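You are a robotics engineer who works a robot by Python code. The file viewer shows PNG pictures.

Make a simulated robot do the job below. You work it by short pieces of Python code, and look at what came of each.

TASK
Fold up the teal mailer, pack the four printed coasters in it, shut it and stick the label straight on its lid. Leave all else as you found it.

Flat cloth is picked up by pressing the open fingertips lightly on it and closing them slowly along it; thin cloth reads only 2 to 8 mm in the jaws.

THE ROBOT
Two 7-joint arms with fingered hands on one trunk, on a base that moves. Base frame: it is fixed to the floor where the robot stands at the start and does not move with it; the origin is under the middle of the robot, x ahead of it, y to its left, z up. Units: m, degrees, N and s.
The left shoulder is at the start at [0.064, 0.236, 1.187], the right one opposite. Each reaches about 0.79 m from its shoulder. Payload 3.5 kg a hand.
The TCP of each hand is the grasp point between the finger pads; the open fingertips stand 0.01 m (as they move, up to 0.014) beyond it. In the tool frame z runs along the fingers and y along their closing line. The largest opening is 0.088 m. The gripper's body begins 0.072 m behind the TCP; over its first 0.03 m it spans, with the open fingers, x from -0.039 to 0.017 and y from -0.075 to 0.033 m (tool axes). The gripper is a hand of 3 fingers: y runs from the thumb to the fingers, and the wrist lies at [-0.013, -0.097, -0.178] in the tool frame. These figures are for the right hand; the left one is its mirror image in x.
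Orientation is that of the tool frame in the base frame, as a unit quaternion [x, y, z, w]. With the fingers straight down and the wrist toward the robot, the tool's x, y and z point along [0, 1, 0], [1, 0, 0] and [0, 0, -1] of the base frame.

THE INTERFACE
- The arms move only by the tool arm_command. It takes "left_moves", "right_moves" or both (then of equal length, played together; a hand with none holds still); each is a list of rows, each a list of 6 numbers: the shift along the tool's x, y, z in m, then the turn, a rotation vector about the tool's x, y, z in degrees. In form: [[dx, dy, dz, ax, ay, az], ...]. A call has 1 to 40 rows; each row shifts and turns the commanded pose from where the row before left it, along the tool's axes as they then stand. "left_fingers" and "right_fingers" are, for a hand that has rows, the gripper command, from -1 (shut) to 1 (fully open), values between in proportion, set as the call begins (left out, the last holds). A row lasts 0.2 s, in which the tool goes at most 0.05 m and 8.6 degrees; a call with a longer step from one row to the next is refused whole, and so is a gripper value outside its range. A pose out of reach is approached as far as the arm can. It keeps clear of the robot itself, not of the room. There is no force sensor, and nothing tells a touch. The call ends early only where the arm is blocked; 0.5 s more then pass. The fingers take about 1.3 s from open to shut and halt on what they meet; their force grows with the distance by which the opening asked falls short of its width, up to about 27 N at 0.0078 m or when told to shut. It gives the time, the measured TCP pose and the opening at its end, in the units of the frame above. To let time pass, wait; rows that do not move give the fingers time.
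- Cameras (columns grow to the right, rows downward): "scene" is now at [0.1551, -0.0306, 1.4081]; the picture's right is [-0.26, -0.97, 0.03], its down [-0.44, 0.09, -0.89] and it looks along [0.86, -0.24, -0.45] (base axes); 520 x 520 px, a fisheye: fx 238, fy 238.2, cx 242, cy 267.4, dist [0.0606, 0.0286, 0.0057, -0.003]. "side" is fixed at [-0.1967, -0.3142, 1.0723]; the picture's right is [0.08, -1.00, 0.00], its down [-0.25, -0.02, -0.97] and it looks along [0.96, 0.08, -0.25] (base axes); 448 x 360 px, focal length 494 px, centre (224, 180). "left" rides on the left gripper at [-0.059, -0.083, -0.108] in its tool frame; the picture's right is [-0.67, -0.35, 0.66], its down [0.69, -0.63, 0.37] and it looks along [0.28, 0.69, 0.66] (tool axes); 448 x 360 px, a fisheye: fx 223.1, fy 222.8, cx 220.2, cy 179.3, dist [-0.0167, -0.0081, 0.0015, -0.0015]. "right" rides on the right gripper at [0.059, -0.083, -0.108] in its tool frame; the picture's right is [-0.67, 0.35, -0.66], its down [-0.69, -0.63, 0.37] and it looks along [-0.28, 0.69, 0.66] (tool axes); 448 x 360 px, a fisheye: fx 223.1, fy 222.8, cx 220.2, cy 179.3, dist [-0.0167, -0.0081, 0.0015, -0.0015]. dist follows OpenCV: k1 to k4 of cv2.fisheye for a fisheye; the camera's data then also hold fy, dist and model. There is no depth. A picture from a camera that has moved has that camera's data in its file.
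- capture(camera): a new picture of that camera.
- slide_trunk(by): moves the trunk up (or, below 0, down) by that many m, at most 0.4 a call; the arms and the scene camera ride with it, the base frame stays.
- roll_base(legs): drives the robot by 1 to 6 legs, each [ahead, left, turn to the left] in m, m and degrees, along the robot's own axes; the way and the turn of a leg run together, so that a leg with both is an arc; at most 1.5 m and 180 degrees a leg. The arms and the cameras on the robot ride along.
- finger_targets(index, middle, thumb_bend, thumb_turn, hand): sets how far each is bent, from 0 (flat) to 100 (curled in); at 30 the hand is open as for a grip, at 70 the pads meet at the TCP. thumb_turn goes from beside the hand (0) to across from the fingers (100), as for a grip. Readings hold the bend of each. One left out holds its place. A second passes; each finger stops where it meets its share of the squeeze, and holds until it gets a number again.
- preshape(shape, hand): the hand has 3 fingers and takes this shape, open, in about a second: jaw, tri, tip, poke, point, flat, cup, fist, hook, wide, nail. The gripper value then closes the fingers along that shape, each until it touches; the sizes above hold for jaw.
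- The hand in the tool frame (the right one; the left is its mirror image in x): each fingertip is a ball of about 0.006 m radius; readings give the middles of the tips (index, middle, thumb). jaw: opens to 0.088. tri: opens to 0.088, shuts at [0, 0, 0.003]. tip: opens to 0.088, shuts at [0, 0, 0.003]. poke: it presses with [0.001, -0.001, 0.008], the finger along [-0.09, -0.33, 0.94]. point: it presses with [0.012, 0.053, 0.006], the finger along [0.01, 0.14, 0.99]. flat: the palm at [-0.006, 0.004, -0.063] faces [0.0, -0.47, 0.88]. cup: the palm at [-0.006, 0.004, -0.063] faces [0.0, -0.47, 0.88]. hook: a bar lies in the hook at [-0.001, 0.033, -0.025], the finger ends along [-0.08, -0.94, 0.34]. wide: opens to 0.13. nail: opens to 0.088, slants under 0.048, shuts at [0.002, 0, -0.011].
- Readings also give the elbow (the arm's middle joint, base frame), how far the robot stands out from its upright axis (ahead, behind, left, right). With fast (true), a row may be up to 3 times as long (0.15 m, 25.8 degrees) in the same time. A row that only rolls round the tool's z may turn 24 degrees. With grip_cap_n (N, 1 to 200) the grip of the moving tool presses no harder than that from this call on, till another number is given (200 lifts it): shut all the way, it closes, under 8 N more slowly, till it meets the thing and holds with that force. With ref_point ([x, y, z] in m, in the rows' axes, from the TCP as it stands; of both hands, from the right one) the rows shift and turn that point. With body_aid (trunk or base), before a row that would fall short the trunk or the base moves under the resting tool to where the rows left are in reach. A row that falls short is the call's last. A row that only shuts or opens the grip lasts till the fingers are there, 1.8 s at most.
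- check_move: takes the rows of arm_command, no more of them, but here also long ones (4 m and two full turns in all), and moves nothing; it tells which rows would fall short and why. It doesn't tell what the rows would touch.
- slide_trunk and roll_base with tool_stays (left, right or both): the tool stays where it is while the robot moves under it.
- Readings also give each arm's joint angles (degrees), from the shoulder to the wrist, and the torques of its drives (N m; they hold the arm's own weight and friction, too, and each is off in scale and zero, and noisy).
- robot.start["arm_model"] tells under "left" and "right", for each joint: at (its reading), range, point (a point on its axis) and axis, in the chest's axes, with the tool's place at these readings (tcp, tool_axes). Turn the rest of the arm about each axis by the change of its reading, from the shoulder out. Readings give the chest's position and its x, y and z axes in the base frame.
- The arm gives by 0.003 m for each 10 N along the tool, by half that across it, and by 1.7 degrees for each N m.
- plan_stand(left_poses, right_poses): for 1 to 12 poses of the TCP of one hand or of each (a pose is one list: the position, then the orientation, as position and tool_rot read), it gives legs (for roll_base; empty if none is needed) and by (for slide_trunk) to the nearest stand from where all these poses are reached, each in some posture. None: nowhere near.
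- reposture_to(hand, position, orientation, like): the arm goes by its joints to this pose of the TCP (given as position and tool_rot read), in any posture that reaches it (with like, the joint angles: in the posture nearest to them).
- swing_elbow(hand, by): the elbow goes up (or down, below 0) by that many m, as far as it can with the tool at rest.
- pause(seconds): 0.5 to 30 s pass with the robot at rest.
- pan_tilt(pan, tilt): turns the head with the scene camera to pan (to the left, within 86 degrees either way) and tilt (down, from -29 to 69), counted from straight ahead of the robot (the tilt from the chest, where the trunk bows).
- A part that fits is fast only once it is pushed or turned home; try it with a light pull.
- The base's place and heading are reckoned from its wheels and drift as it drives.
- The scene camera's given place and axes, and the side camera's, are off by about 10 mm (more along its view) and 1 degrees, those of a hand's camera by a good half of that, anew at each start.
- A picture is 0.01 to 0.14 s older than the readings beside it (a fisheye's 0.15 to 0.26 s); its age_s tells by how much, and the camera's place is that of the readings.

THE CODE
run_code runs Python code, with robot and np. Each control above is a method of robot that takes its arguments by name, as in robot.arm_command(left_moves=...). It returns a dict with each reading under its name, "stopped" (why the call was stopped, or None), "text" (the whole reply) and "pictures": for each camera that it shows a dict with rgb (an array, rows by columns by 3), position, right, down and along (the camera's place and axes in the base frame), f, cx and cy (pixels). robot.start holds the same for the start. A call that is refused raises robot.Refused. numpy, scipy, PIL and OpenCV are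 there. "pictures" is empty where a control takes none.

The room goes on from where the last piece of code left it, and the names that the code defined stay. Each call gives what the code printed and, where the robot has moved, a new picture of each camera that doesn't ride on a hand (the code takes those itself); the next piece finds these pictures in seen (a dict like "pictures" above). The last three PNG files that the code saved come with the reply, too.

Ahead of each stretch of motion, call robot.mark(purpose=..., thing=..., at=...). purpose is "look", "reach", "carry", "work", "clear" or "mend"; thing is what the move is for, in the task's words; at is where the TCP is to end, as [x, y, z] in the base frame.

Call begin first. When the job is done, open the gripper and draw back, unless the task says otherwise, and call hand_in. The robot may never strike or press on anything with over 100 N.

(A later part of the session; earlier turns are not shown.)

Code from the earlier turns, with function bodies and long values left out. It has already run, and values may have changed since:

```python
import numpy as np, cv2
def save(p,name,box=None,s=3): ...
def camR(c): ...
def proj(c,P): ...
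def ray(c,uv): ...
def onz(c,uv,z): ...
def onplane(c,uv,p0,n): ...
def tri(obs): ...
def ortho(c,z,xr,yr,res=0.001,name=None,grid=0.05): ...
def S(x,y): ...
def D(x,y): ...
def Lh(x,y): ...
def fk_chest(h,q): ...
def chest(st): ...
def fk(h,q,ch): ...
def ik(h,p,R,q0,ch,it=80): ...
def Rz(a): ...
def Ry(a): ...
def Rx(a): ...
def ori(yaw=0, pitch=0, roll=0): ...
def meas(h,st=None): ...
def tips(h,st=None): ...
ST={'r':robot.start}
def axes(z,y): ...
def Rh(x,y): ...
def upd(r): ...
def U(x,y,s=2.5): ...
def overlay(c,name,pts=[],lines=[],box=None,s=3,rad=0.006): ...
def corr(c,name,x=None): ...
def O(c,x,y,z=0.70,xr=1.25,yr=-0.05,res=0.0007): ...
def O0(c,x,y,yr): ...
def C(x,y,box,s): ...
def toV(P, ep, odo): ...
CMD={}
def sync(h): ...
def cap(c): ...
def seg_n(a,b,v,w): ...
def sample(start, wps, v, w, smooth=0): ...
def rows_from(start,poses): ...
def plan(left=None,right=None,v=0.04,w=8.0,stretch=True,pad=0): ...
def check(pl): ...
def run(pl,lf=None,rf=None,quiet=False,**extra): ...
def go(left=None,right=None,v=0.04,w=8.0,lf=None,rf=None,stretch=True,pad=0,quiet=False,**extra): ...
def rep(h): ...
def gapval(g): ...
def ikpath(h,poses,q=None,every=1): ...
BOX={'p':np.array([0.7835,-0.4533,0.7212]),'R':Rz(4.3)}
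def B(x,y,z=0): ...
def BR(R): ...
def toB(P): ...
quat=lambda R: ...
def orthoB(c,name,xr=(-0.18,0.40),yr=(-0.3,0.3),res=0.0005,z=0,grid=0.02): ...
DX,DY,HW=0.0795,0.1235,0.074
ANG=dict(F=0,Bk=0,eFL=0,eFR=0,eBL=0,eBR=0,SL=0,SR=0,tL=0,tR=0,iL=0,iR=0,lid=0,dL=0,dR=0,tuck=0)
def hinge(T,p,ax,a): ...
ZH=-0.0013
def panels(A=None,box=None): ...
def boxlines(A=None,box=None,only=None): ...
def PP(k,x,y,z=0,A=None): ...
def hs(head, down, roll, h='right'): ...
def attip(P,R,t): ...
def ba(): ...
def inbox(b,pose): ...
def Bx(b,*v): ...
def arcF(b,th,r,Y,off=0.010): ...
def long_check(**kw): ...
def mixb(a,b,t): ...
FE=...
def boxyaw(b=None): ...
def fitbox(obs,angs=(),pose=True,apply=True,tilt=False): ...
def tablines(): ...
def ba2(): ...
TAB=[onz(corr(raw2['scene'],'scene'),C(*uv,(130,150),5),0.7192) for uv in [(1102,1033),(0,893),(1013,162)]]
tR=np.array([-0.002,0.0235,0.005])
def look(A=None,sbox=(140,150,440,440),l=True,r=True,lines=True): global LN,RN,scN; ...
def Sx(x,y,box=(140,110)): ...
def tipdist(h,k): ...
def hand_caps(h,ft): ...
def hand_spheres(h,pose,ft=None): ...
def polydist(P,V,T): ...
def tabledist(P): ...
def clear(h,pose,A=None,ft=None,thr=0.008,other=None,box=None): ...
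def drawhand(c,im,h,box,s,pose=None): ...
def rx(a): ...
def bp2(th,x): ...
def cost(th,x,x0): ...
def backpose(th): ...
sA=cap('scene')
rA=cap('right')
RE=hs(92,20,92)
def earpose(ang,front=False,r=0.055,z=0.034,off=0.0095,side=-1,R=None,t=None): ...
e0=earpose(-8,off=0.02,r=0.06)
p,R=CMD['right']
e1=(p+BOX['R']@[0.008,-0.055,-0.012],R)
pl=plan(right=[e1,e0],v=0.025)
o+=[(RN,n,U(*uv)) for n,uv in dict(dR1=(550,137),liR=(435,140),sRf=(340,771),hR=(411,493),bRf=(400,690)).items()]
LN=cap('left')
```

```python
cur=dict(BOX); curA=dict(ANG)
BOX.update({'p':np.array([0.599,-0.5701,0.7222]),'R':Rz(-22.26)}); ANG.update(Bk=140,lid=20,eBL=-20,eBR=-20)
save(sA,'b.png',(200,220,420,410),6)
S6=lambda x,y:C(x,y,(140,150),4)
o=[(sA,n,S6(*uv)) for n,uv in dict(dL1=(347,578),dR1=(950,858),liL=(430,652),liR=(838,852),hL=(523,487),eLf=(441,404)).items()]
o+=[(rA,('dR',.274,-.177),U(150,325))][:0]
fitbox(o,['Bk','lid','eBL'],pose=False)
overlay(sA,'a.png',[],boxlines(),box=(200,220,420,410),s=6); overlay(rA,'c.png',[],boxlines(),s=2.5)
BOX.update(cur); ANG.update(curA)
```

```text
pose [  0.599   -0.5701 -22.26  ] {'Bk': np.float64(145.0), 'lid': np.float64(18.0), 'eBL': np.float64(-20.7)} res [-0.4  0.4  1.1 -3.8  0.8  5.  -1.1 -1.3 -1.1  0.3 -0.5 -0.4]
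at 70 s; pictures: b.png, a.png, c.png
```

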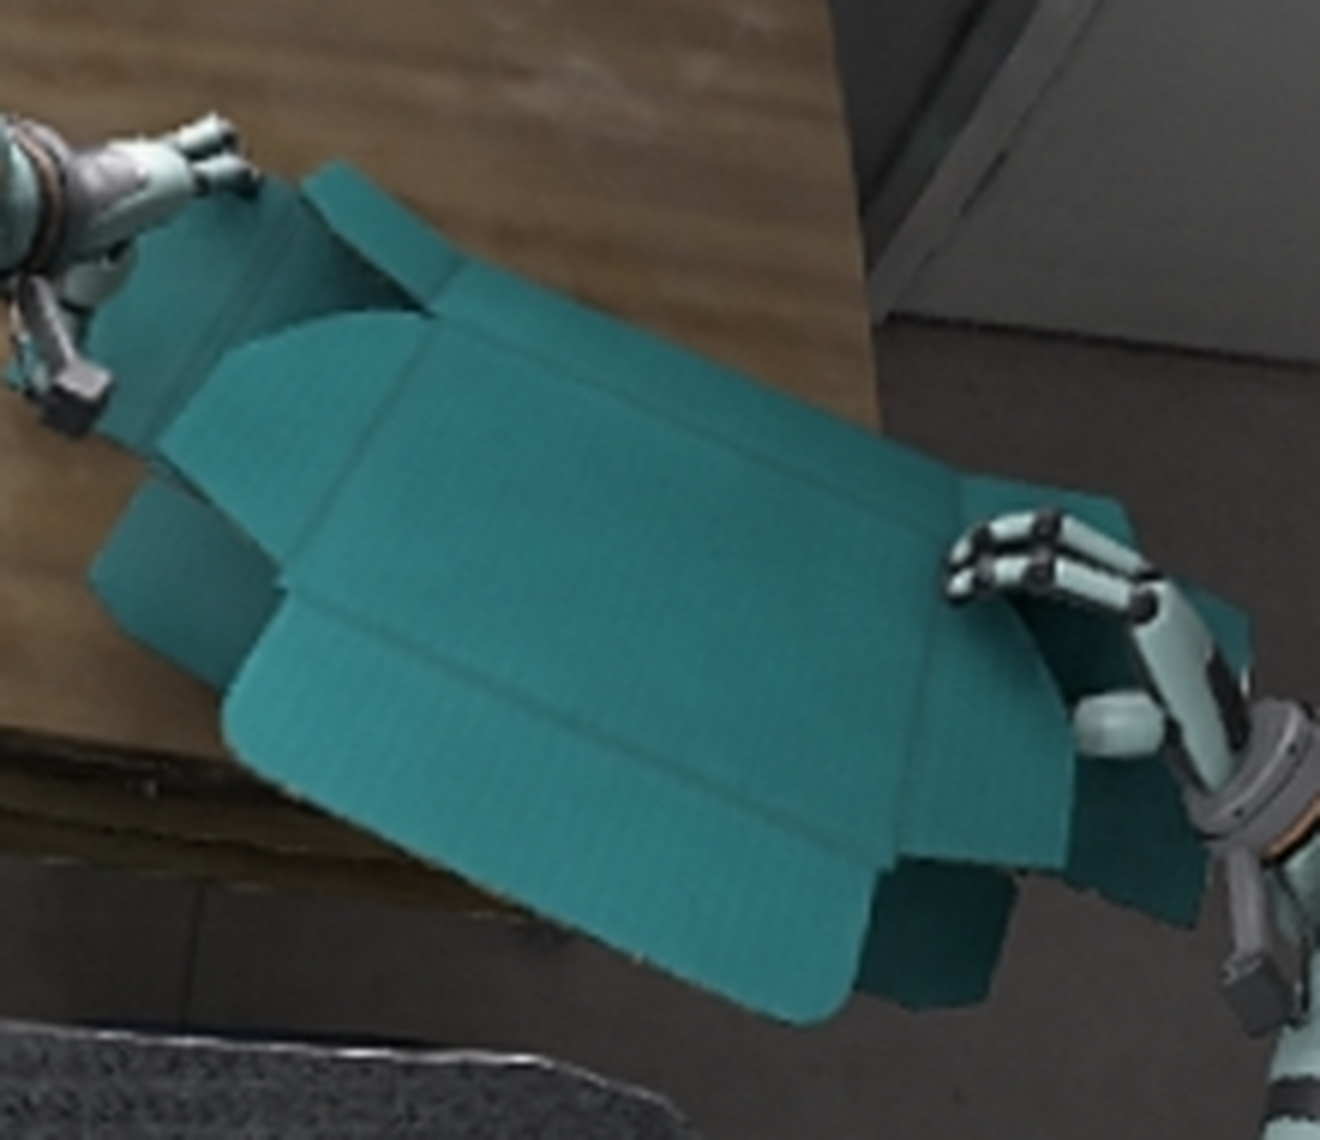

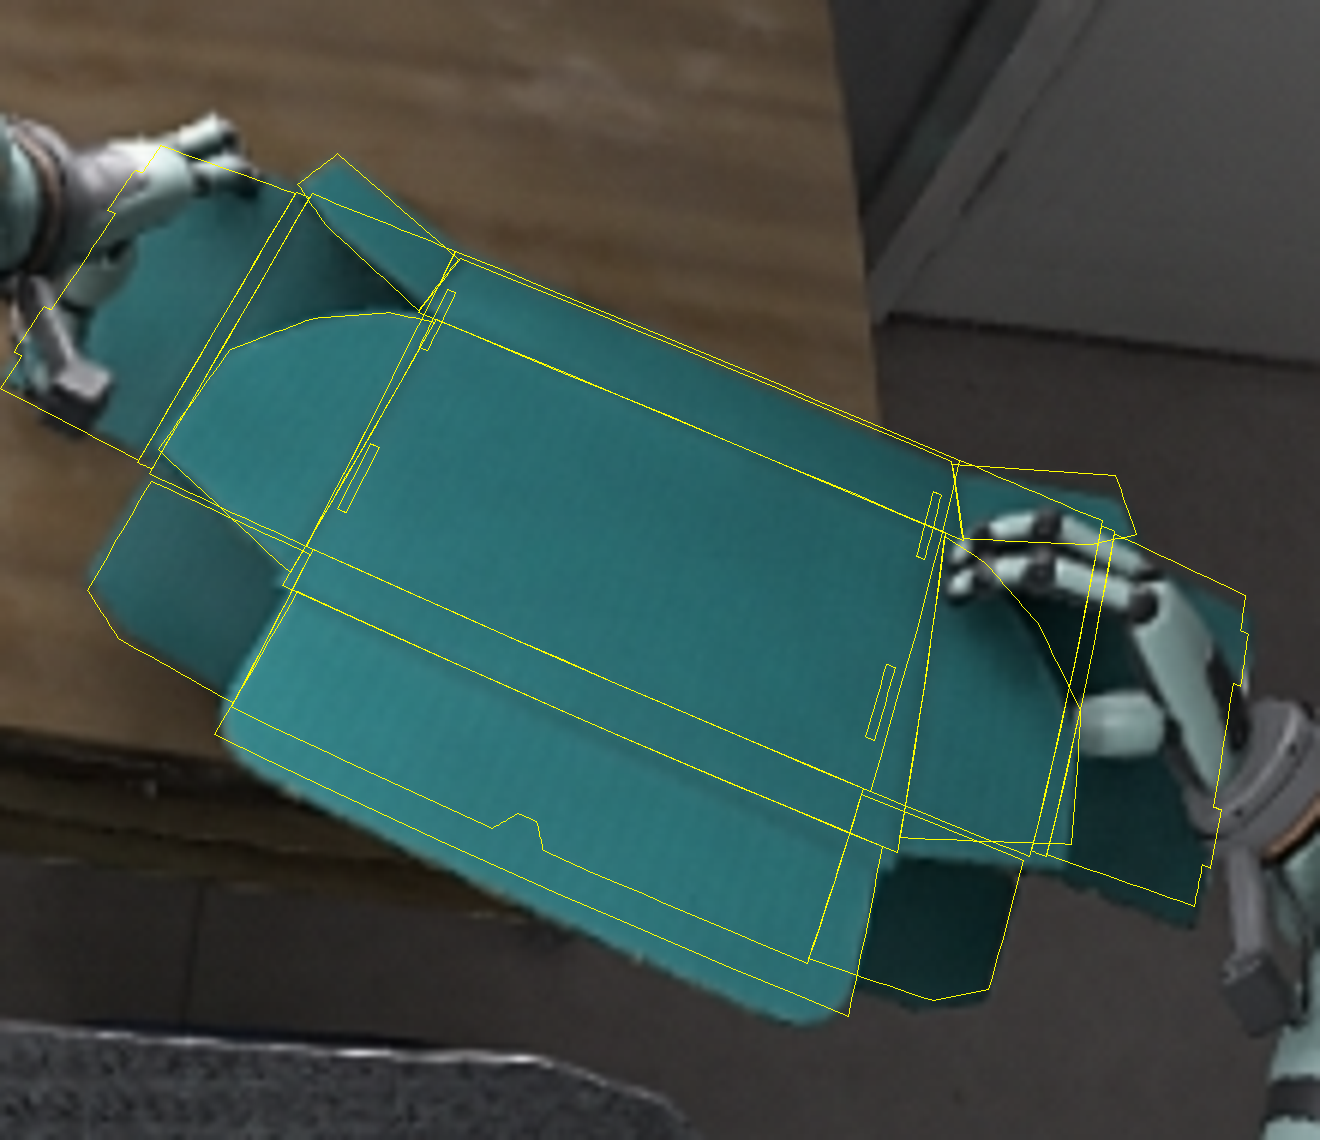

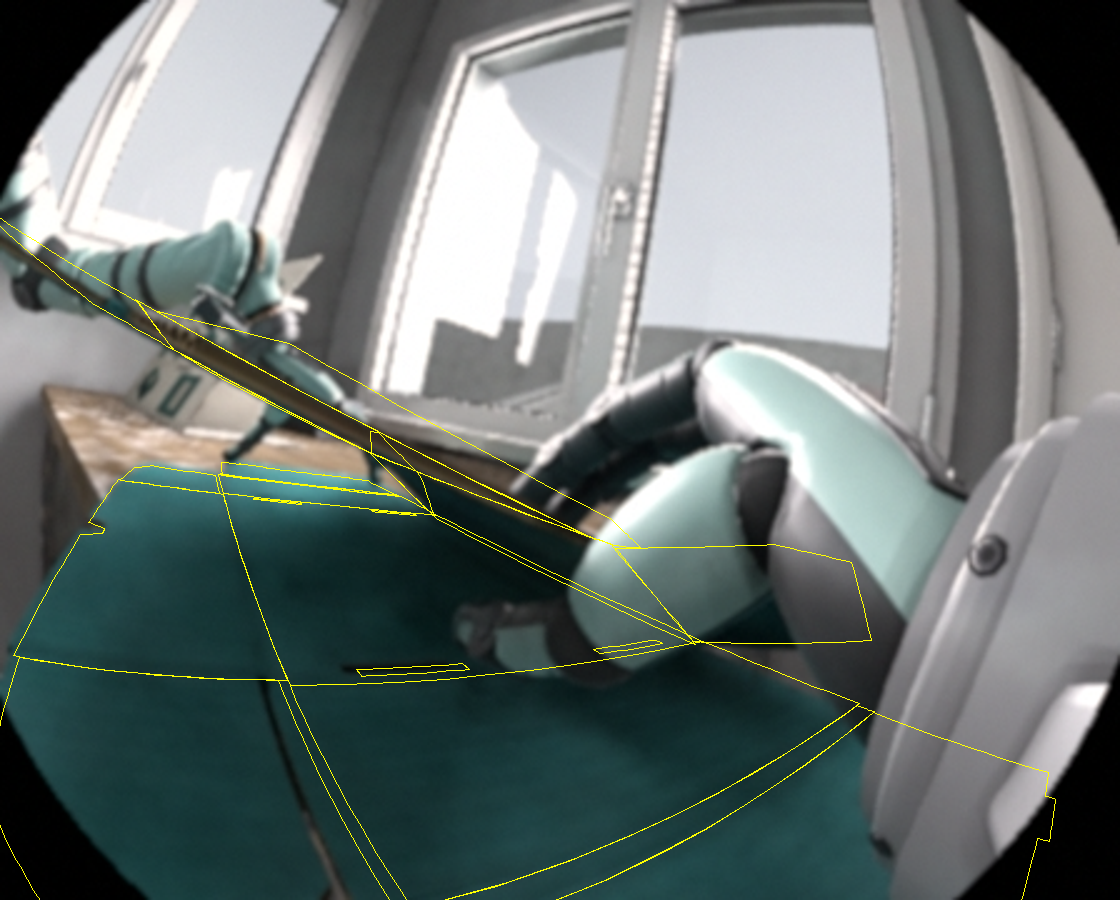

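```python
ANG.update(eBL=-9,eBR=-9)
ftF=[[0.009,0.0773,-0.0159],[-0.0095,0.0889,-0.0163],[0.0343,0.0476,-0.0401]]; tM=np.array(ftF[1])
def frontpose(th,r=0.054,Y=-0.045,off=0.0095,head=60):
    t=np.radians(th); pitch=np.interp(th,[0,60,135],[28,25,10])
    return attip(B(-DX-r*np.cos(t)-off*np.sin(t),Y,r*np.sin(t)-off*np.cos(t)),BR(ori(head,pitch)),tM)
HB2=(B(0.022,0.025,-0.009),BR(ori(-80)))
ftW=[[-0.0052,0.0702,-0.011],[0.0097,0.0695,-0.01],[-0.0002,-0.0693,-0.0112]]
for th in [0,15,30,60,90,110,135]: print(th,clear('right',frontpose(th),{'F':th},ftF,other=(HB2,ftW)),clear('left',HB2,{'F':th},ftW))
f0=frontpose(0,r=0.10,off=0.022,Y=-0.10); f1=frontpose(0,off=0.02)
p,R=CMD['right']
ws=[(p+BOX['R']@[0,-0.035,0.035],R),(B(-0.10,-0.26,0.07),BR(hs(70,45,40))),(f0[0]+[0,0,0.06],f0[1]),f0,f1]+[frontpose(t) for t in (0,30,60,90,110,135)]
pl=plan(right=ws[:5]); 
for ps in pl['right']: print(clear('right',ps,None,ftF),end=' ')
print(); ikpath('right',ws); ikpath('left',[HB2]); long_check(right=ws,left=[(HB2[0]+[0,0,0.02],HB2[1])]*len(ws))
```

```text
0 {'F:f': -3, 'F:palm': 8} {'base:f': -5, 'base:th': -4, 'table:f': -2, 'table:th': -1}
15 {'F:f': 1} {'base:f': -5, 'base:th': -4, 'table:f': -2, 'table:th': -1}
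30 {'F:f': 1} {'base:f': -5, 'base:th': -4, 'table:f': -2, 'table:th': -1}
60 {'F:f': 1} {'base:f': -5, 'base:th': -4, 'table:f': -2, 'table:th': -1}
90 {'F:f': 2} {'base:f': -5, 'base:th': -4, 'table:f': -2, 'table:th': -1}
110 {'F:f': 2} {'base:f': -5, 'base:th': -4, 'table:f': -2, 'table:th': -1}
135 {'F:f': 3} {'base:f': -5, 'base:th': -4, 'table:f': -2, 'table:th': -1}
{} {} {} {} {} {} {} {} {} {} {} {} {} {} {} {'F:f': 7} 
[ 0.577 -0.803  0.796] [-14  33  27 108 117 -55  27] 0.0 0.0 elbow [ 0.15 -0.83  0.85]
[ 0.364 -0.739  0.792] [-49  -8  37 134 131 -71 -40] 0.0 0.0 elbow [-0.   -0.61  0.91]
[ 0.306 -0.589  0.704] [-66 -19   7 133 109 -77 -87] 0.006 2.5 elbow [-0.01 -0.53  0.97]
[ 0.306 -0.589  0.644] [ -59  -10    2  121  112  -62 -100] 0.0 0.0 elbow [-0.02 -0.58  0.94]
[ 0.373 -0.563  0.646] [-51 -10  -4 124  94 -52 -89] 0.0 0.0 elbow [ 0.   -0.58  0.91]
[ 0.373 -0.563  0.657] [-52  -8  -5 126  93 -50 -87] 0.0 0.0 elbow [-0.   -0.59  0.91]
[ 0.374 -0.565  0.687] [-54  -6  -7 134  85 -49 -78] 0.0 0.0 elbow [-0.01 -0.6   0.93]
[ 0.387 -0.574  0.712] [-53  -4  -7 140  77 -50 -65] 0.0 0.0 elbow [-0.01 -0.61  0.92]
[ 0.405 -0.589  0.732] [-46  -9   1 139  79 -60 -58] 0.028 5.2 elbow [ 0.01 -0.6   0.89]
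[ 0.42  -0.6    0.737] [-40   0   2 139  71 -59 -42] 0.038 5.8 elbow [ 0.03 -0.65  0.87]
[ 0.436 -0.612  0.736] [-30   8   2 139  64 -67 -23] 0.04 5.4 elbow [ 0.06 -0.7   0.84]
[ 0.609 -0.549  0.713] [ 70  12 -65  71 103 -70 -29] 0.0 0.0 elbow [ 0.53 -0.21  0.92]
right hand would fall short: row 3, 4, 5, 6, 7, 8, 9, 10, 11 (row 3: the arm would meet the robot's body; short by 0.033 m and 6.0 degrees; the last pose is in reach with the trunk moved by 0.05 m; with body_aid the robot looks for a place from which the rows are in reach)
left fingertips at the last pose, as now bent (base frame): [[0.583, -0.61, 0.741], [0.596, -0.614, 0.738], [0.632, -0.484, 0.743]]
right fingertips at the last pose, as now bent (base frame): [[0.453, -0.596, 0.738], [0.462, -0.608, 0.737], [0.416, -0.624, 0.73]]
at 70 s; pictures: scene, side
```

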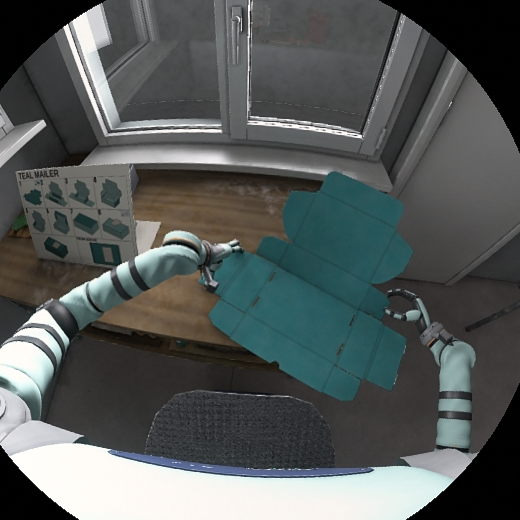

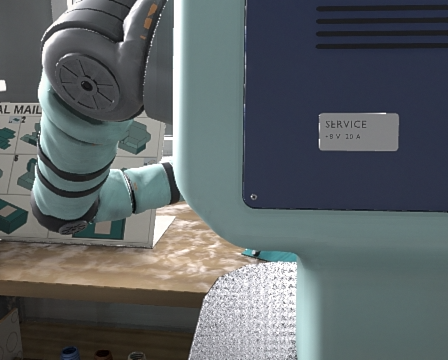

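```python
def wallpose(pose,th,front=False):
    # pose given for an upright wall, turned with the wall to angle th
    f=-1 if front else 1; c=B(f*DX,0,ZH); Rw=BOX['R']@Ry(f*(90-th))@BOX['R'].T
    return (c+Rw@(pose[0]-c),Rw@pose[1])
ftR=ST['r']['right_fingertips']
RE2=hs(92,12,85)
def ep(a,**k): return wallpose(earpose(a,R=RE2,**k),40)
for a in [-9,0,30,60,90,120,140]: print(a,clear('right',ep(a),{'eBR':a},other=(HB2,ftW)))
ws=[ep(-9,off=0.016,r=0.06)]+[ep(a) for a in (0,30,60,90,120,140)]
for ps in plan(right=ws[:1],v=0.01)['right']: print(clear('right',ps),end=' ')
ikpath('right',ws); long_check(right=ws)
```

```text
-9 {'eBR:f': 1}
0 {'eBR:f': 1}
30 {'eBR:f': 1}
60 {'eBR:f': 1}
90 {'eBR:f': 2}
120 {'eBR:f': 2}
140 {'eBR:f': 0}
{'eBR:f': -7} {'eBR:f': -4} {'eBR:f': -1} {'eBR:f': 2} {'eBR:f': 5} {'eBR:f': 8} [ 0.585 -0.773  0.742] [-12  45  11 102 117 -55  70] 0.0 0.0 elbow [ 0.18 -0.88  0.88]
[ 0.577 -0.767  0.754] [-14  46  12 106 115 -54  72] 0.0 0.0 elbow [ 0.17 -0.88  0.88]
[ 0.562 -0.756  0.776] [-18  47  14 113 114 -53  76] 0.0 0.0 elbow [ 0.15 -0.88  0.9 ]
[ 0.556 -0.734  0.794] [-20  48  13 119 108 -50  83] 0.0 0.0 elbow [ 0.14 -0.89  0.91]
[ 0.562 -0.707  0.803] [-18  49  10 123 101 -47  90] 0.0 0.0 elbow [ 0.15 -0.89  0.91]
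[ 0.578 -0.683  0.801] [-14  49   6 124  92 -45  98] 0.0 0.0 elbow [ 0.17 -0.89  0.89]
[ 0.591 -0.671  0.794] [-10  48   2 123  89 -45 100] 0.0 0.0 elbow [ 0.19 -0.89  0.88]
every row is in reach
right fingertips at the last pose, as now bent (base frame): [[0.61, -0.676, 0.783], [0.601, -0.673, 0.771], [0.576, -0.662, 0.812]]
at 70 s; pictures: scene, side
```

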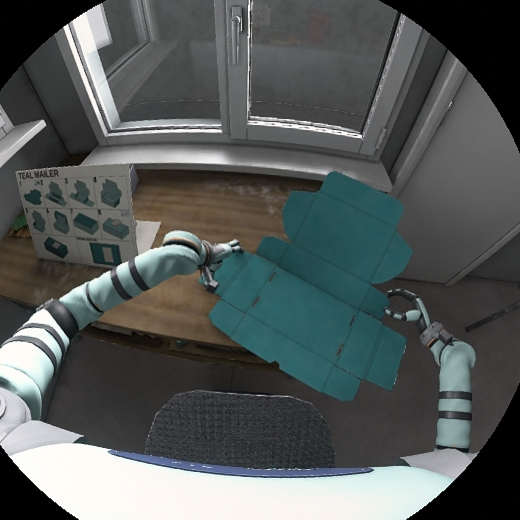

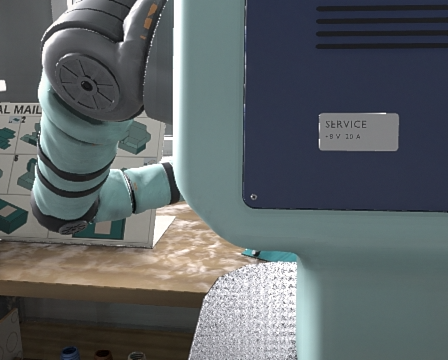

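```python
HB2=(B(0.010,0.035,-0.0070),BR(ori(-75)))
robot.mark(purpose='reach',thing='teal mailer',at=HB2[0].tolist())
pL,RL=CMD['left']
go(left=[(pL+[0,0,0.02],RL,0.02),(HB2[0]+[0,0,0.02],HB2[1]),(HB2[0],HB2[1],0.008)],right=[ep(-9,off=0.018,r=0.06)],v=0.045)
print(toB(tips('left')))
sB=cap('scene')
robot.mark(purpose='work',thing='teal mailer ear',at=ep(140)[0].tolist())
go(right=[ep(a) for a in range(0,141,14)],v=0.016,pad=2)
rB=cap('right'); overlay(rB,'b.png',tips('right'),boxlines({'eBR':140}),s=2.5)
p,R=CMD['right']
go(right=[ep(120),ep(90),ep(75,off=0.03),ep(60,off=0.04,r=0.075)],v=0.022)
look({'eBR':80},sbox=(140,110,440,440),l=False)
```

```text
left t=73.3 p [ 0.6035 -0.5346  0.7192] err mm [0.3 0.  4. ] rot [-1.  0. -0.] gap 0.1216 bend [18.0, 19.0, 0.0, 100.0] q [65, 16, -60, 81, 95, -72, -20]
right t=73.3 p [ 0.5851 -0.7744  0.7424] err mm [-0.7 -0.6  2.2] rot [-0.2 -0.6 -0.2] gap 0.0359 bend [54.0, 54.0, 54.0, 100.0] q [-12, 46, 10, 103, 117, -53, 69]
[[ 0.0215 -0.0293  0.0073]
 [ 0.0367 -0.0258  0.0044]
 [-0.0071  0.1007  0.0049]]
right t=76.3 p [ 0.5907 -0.6711  0.7961] err mm [-0.6  0.1  2.4] rot [-0.3 -0.4  0.1] gap 0.0353 bend [55.0, 54.0, 54.0, 100.0] q [-11, 50, 2, 124, 87, -44, 102]
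right t=78.0 p [ 0.5393 -0.7663  0.7979] err mm [ 1.7 -1.2  2.5] rot [-0.2 -0.5  0.1] gap 0.0356 bend [55.0, 54.0, 54.0, 100.0] q [-26, 50, 18, 117, 118, -51, 74]
at 78 s; pictures: scene, side, b.png, a.png, c.png
```

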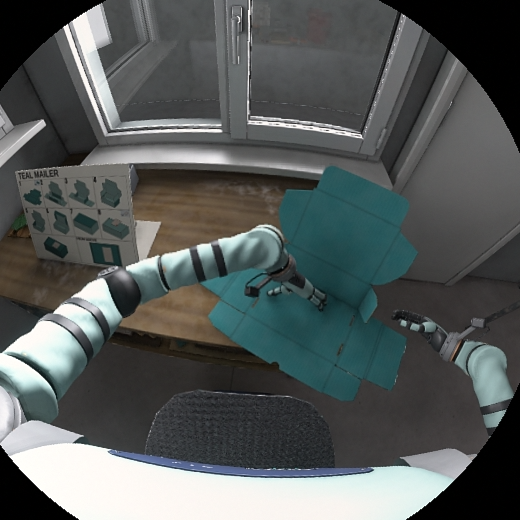

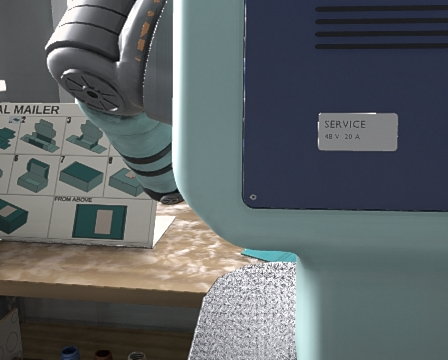

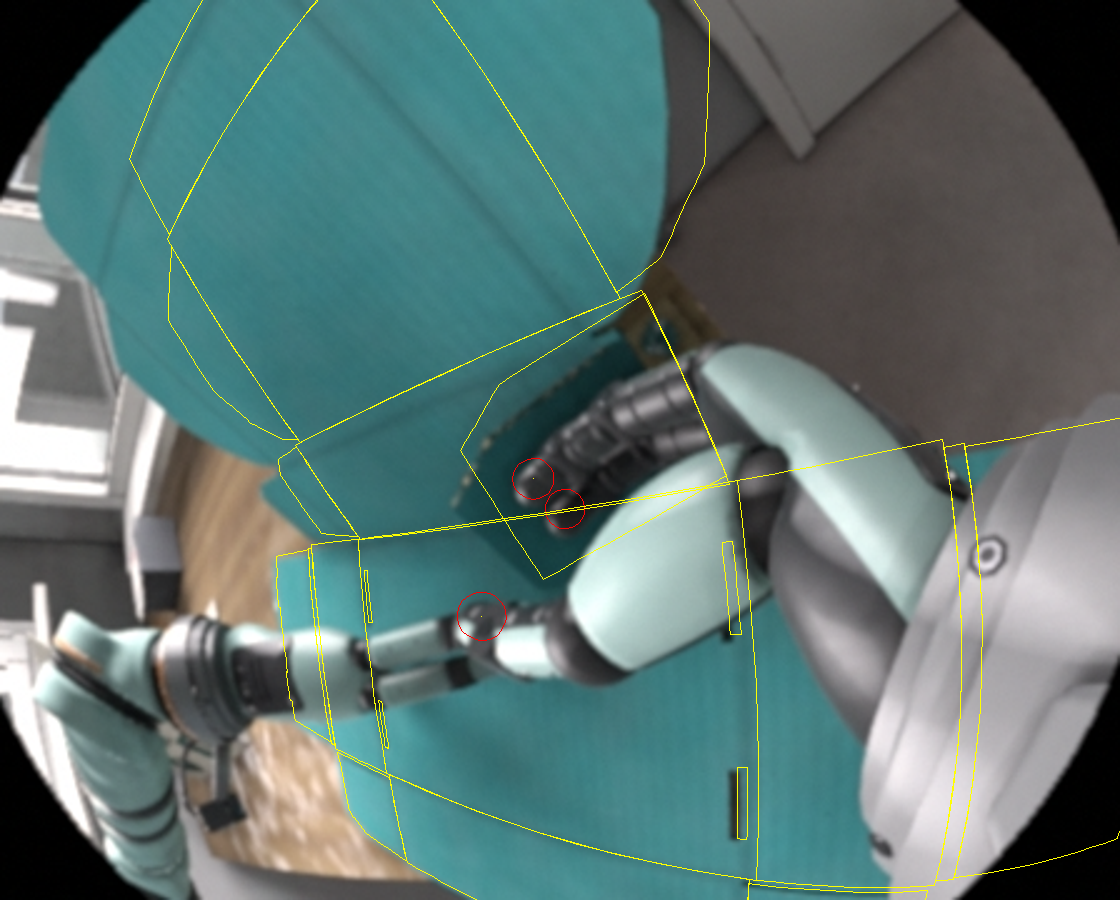

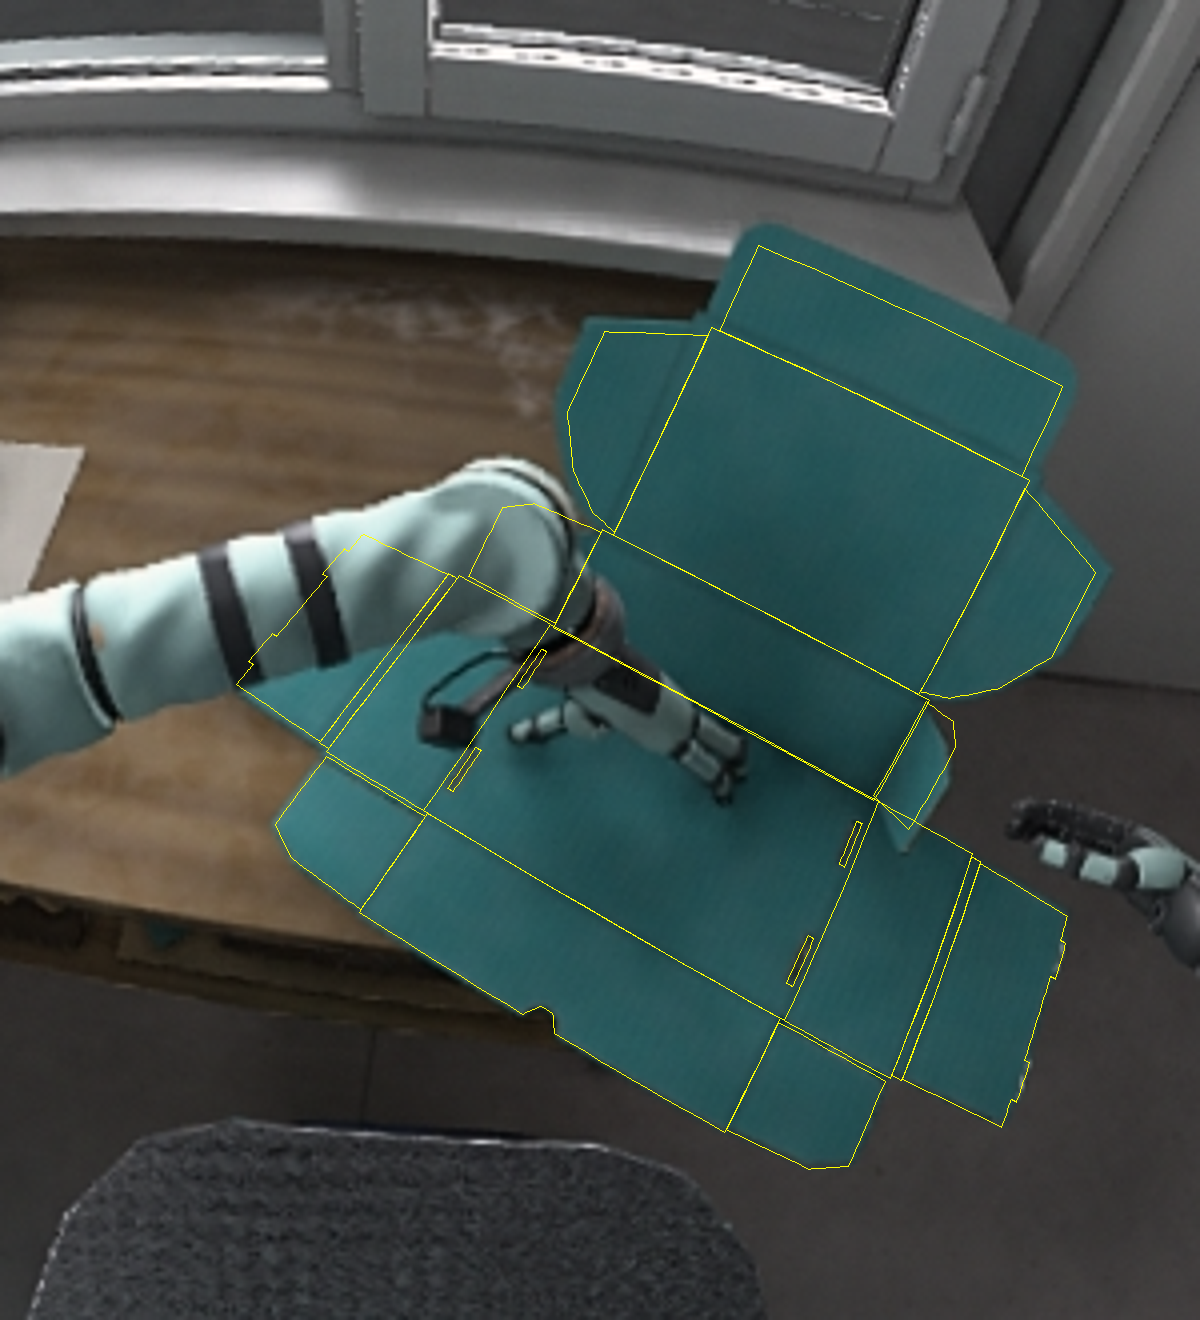

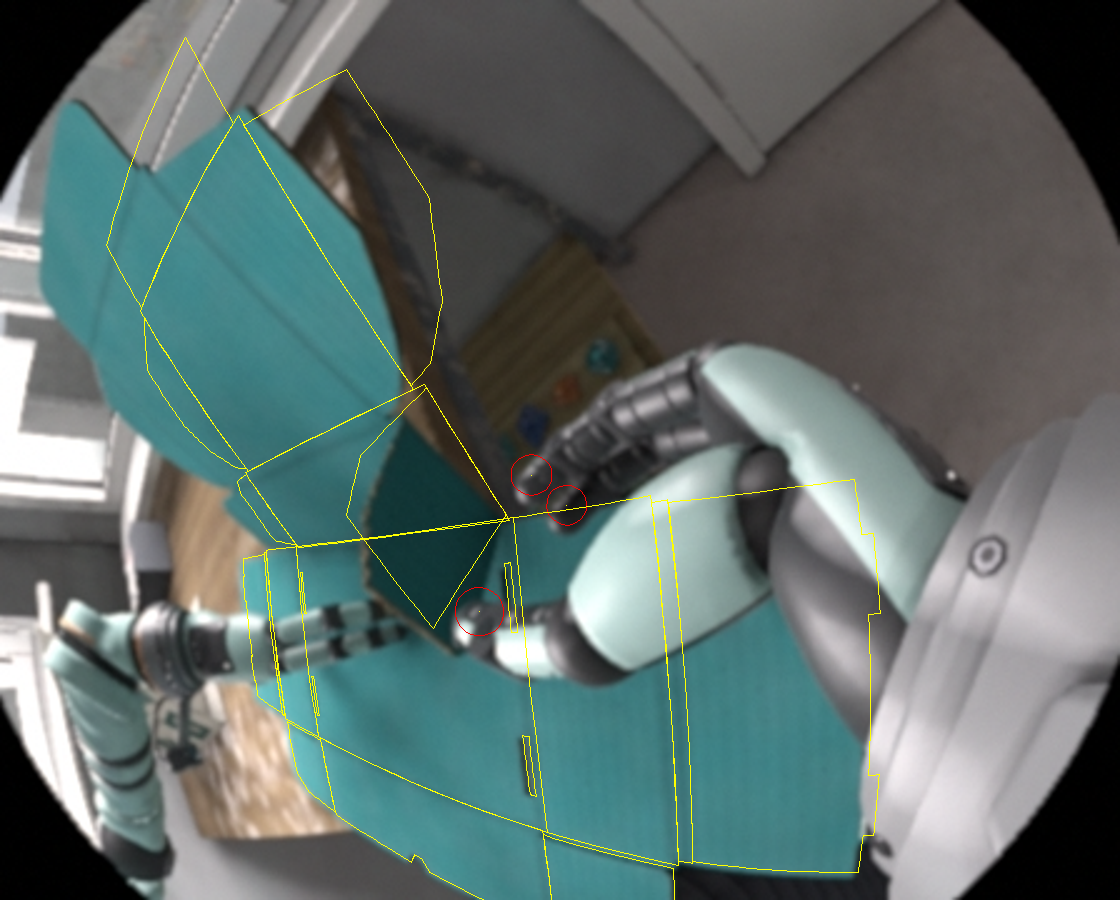

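```python
FE.update(eRfb=('eBR',.082,-.1937),eLfb=('eBL',.082,.1937),eRnb=('eFR',-.082,-.1937),eLnb=('eFL',-.082,.1937))
ANG.update(eBR=80,Bk=52,lid=0)
o=[(scN,n,Sx(*uv)) for n,uv in dict(dL1=(586,318),dR1=(1112,568),liL=(699,315),liR=(1042,477),eRfb=(904,853)).items()]
o+=[(RN,n,U(*uv)) for n,uv in dict(dR1=(243,108),liR=(143,167),eRfb=(452,655),eRf=(366,588),hR=(400,420)).items()]
fitbox(o,['Bk','lid','eBR'],pose=False)
A1=dict(ANG); ANG.update(eBR=140)
fitbox([(rB,n,U(*uv)) for n,uv in dict(eRf=(452,507),hR=(617,328),hL=(274,468)).items()],['Bk','eBR'],pose=False,apply=False); ANG.update(A1)
overlay(RN,'c.png',[],boxlines(),s=2.5); overlay(sB,'a.png',[],boxlines({'Bk':37.6,'lid':3.9,'eBR':-9}),box=(140,110,440,440),s=4)
```

```text
pose [  0.5775  -0.5604 -28.9747] {'Bk': np.float64(53.1), 'lid': np.float64(1.8), 'eBR': np.float64(79.3)} res [ 0.6  1.1  1.4  3.4  1.7  0.6  0.8  0.9 -2.8  1.3  1.  -1.6 -2.3  0.1  5.4  1.3 -1.1 -0.3 -0.2 -2.7]
pose [  0.5775  -0.5604 -28.9747] {'Bk': np.float64(55.3), 'eBR': np.float64(147.0)} res [ 3.8 -0.   1.9 -0.3 -0.4  1. ]
at 78 s; pictures: c.png, a.png
```

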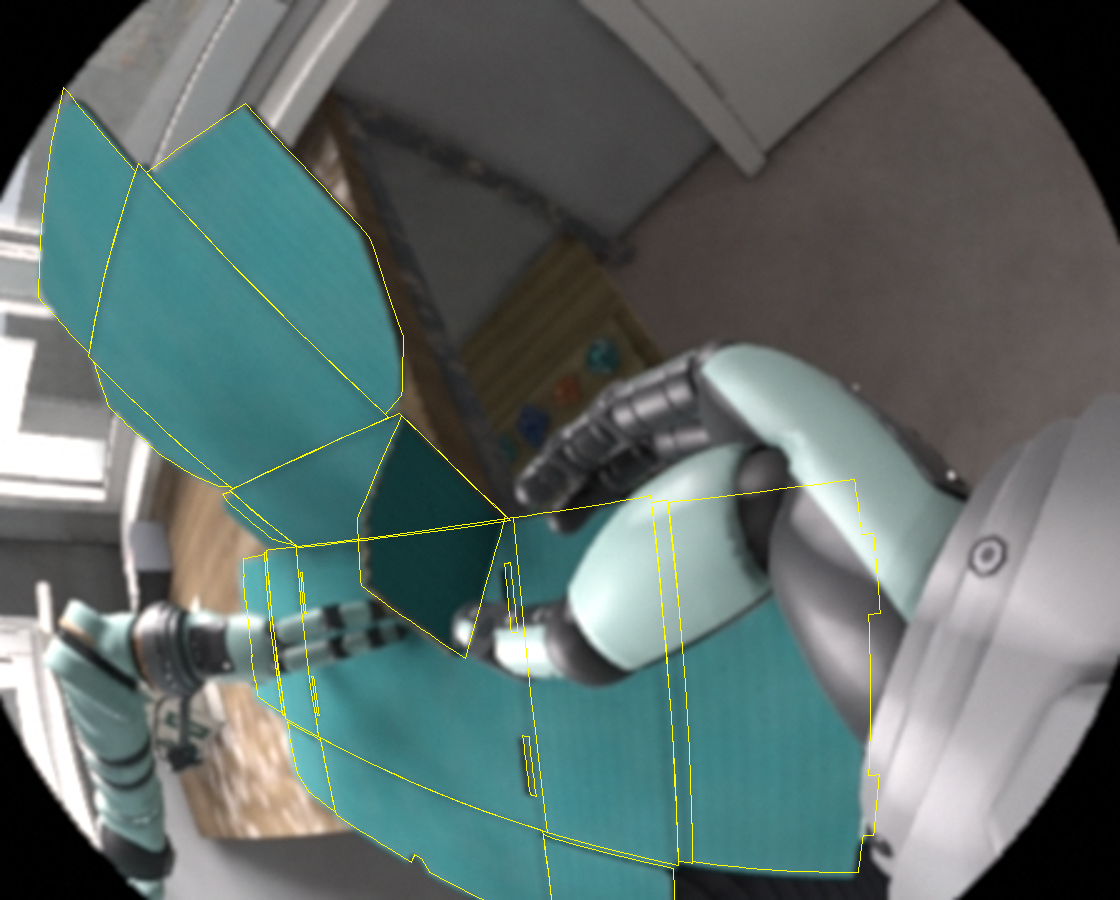

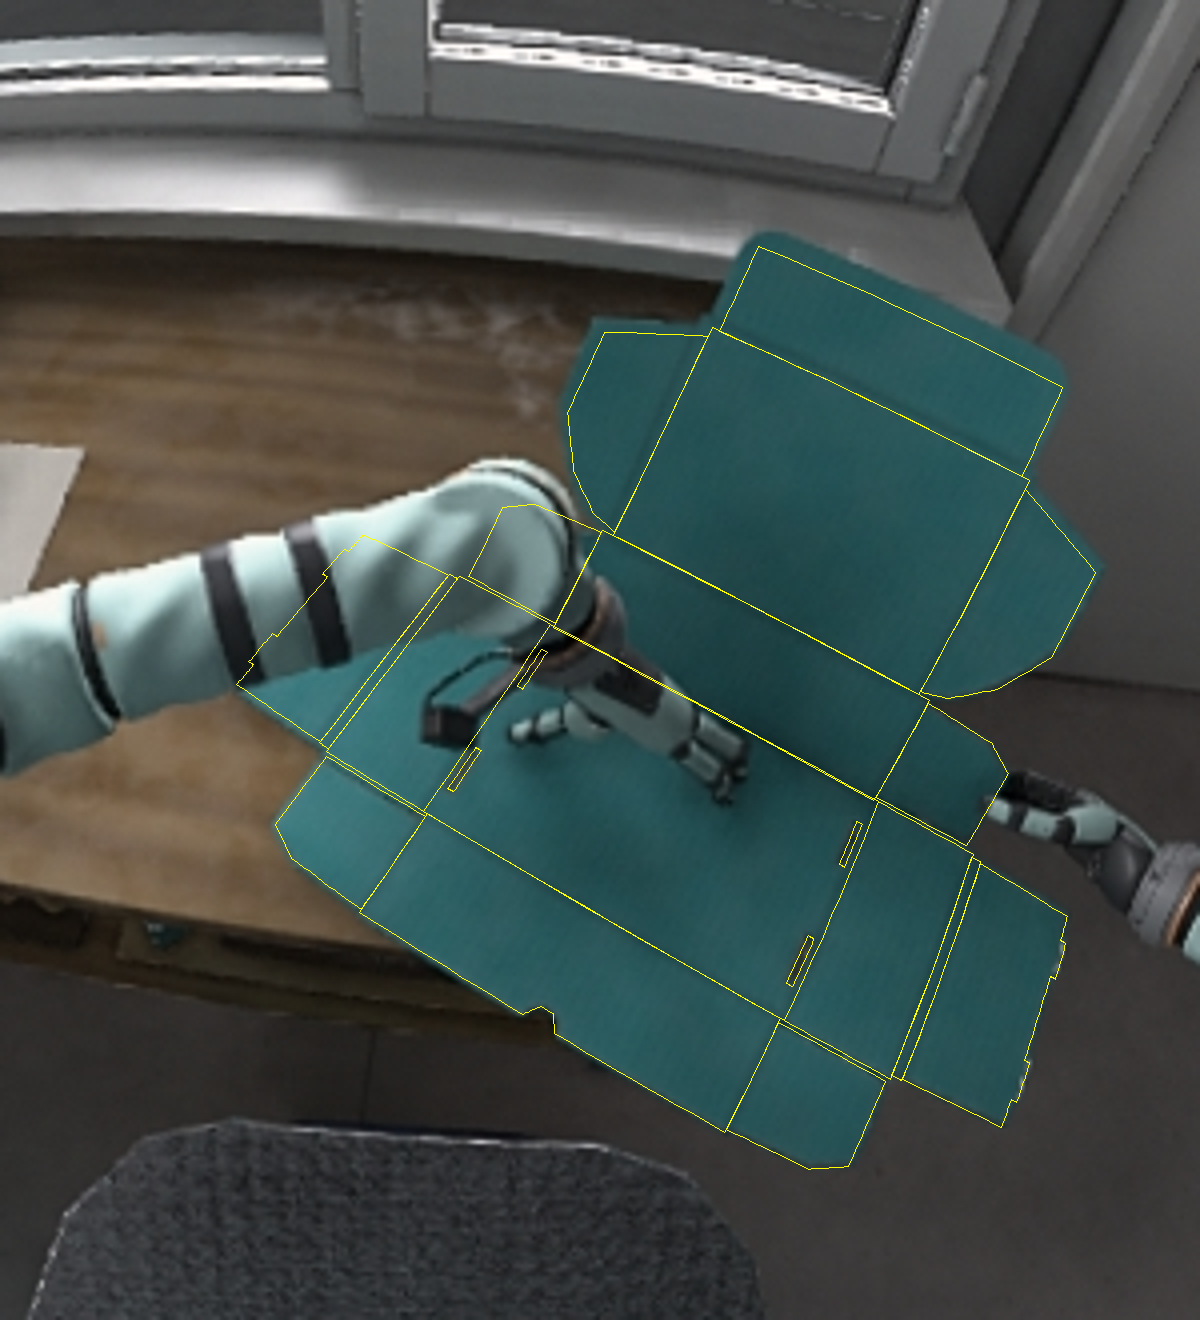

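```python
ANG.update(SR=0)
pin=(np.array([0.0,-0.254,-0.005]),hs(80,0,180)); P=inbox(BOX,pin)
BOX1={'p':np.array([0.588,-0.535,0.7222]),'R':Rz(-4)}; BOX0=dict(BOX)
ws=[(B(0.0,-0.30,0.06),BR(hs(82,0,170))),(P[0]-P[1][:,2]*0.04,P[1],0.03),P+(0.02,)]
pl=plan(right=ws)
for ps in pl['right']: print(clear('right',ps),end=' ')
hold=(toB(CMD['left'][0])+[0,0,0.0022],BOX['R'].T@CMD['left'][1])
ts=np.linspace(0,1,6)
cpiv=np.linalg.solve(np.eye(2)-(BOX1['R']@BOX0['R'].T)[:2,:2],(BOX1['p']-BOX1['R']@BOX0['R'].T@BOX0['p'])[:2]); cpiv=np.r_[cpiv,0.7222]; dy=boxyaw(BOX1)-boxyaw(BOX0)
bs=[{'p':cpiv+Rz(dy*t)@(BOX0['p']-cpiv),'R':Rz(dy*t)@BOX0['R']} for t in ts]
wr=[inbox(b,(pin[0],hs(80-12*t,0,180))) for b,t in zip(bs,ts)]; wl=[inbox(b,hold) for b in bs]
long_check(right=ws+wr,left=[CMD['left']]*3+wl)
robot.mark(purpose='mend',thing='teal mailer',at=P[0].tolist())
run(pl); print(toB(tips('right')))
RN=cap('right'); overlay(RN,'c.png',tips('right'),boxlines(),s=2.5)
```

```text
{} {} {} {} {} {} {} {} {} {} every row is in reach
left fingertips at the last pose, as now bent (base frame): [[0.608, -0.566, 0.725], [0.622, -0.564, 0.723], [0.588, -0.435, 0.725]]
right fingertips at the last pose, as now bent (base frame): [[0.576, -0.788, 0.696], [0.564, -0.782, 0.696], [0.571, -0.787, 0.743]]
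right t=80.5 p [ 0.455  -0.7814  0.7192] err mm [0.6 1.2 2. ] rot [-0.1 -0.3 -0.2] gap 0.0356 bend [55.0, 54.0, 54.0, 100.0] q [-38, 54, 10, 112, 131, -48, 99]
[[ 0.0054 -0.2498 -0.0264]
 [-0.0086 -0.2491 -0.0259]
 [ 0.0003 -0.2511  0.0205]]
at 81 s; pictures: scene, side, c.png
```

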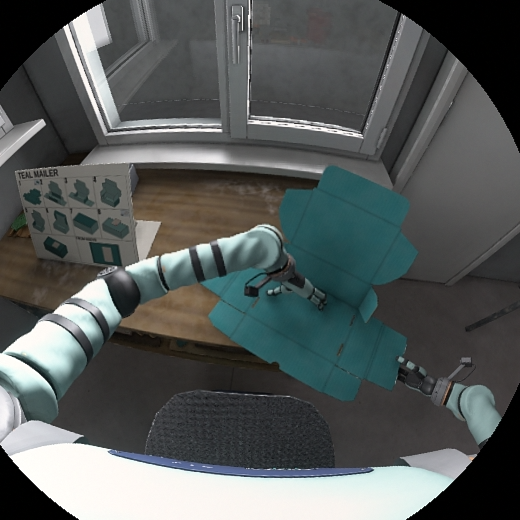

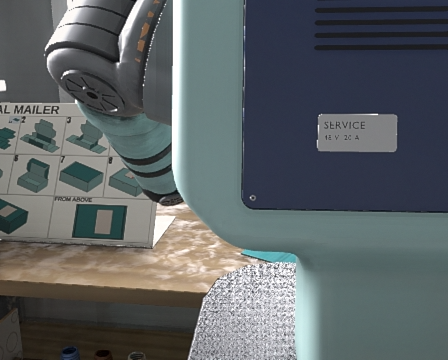

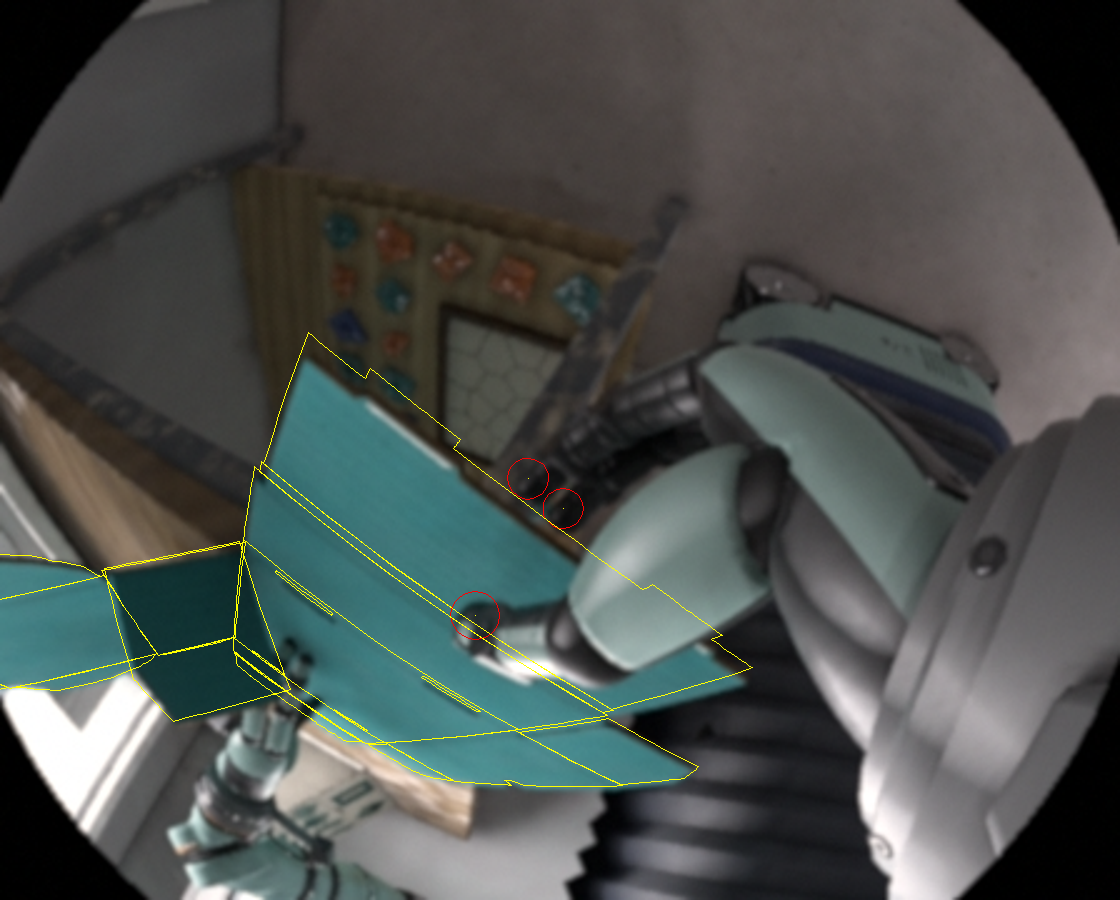

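```python
pin=(np.array([0.0,-0.254,-0.002]),hs(80,0,180))
go(right=[inbox(BOX,pin)],left=[inbox(BOX,hold)],rf=-1,pad=4)
wr=[inbox(b,(pin[0],hs(80-12*t,0,180))) for b,t in zip(bs,ts)]
robot.mark(purpose='mend',thing='teal mailer',at=wr[-1][0].tolist())
n=9; tt=np.linspace(0,1,n+1)[1:]
bs2=[{'p':cpiv+Rz(dy*t)@(BOX0['p']-cpiv),'R':Rz(dy*t)@BOX0['R']} for t in tt]
run({'right':[inbox(b,(pin[0],hs(80-12*t,0,180))) for b,t in zip(bs2,tt)],'left':[inbox(b,hold) for b in bs2]})
BOX.update(BOX1); look(sbox=(140,110,440,440))
```

```text
left t=82.0 p [ 0.6035 -0.535   0.7197] err mm [ 0.3 -0.4  2.3] rot [-0.9 -0.  -0. ] gap 0.1208 bend [18.0, 19.0, 0.0, 100.0] q [65, 16, -60, 81, 96, -72, -20]
right t=82.0 p [ 0.456  -0.7827  0.7223] err mm [ 1.6 -0.1  2.1] rot [-0.  -0.3 -0. ] gap 0.0074 bend [66.0, 69.0, 67.0, 100.0] q [-39, 54, 10, 113, 131, -48, 99]
right t=84.4 p [ 0.5705 -0.7912  0.7209] err mm [ 0.2 -2.8  0.7] rot [ 0.2 -0.1  0.4] gap 0.0 bend [71.0, 70.0, 71.0, 100.0] q [-8, 63, -3, 94, 139, -64, 105]
left t=84.4 p [ 0.6009 -0.5011  0.7206] err mm [ 0.5 -0.3  3.2] rot [-0.9 -0.2 -0.2] gap 0.1208 bend [18.0, 19.0, 0.0, 100.0] q [58, 24, -60, 98, 72, -68, 14]
at 84 s; pictures: scene, side, a.png, b.png, c.png
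```

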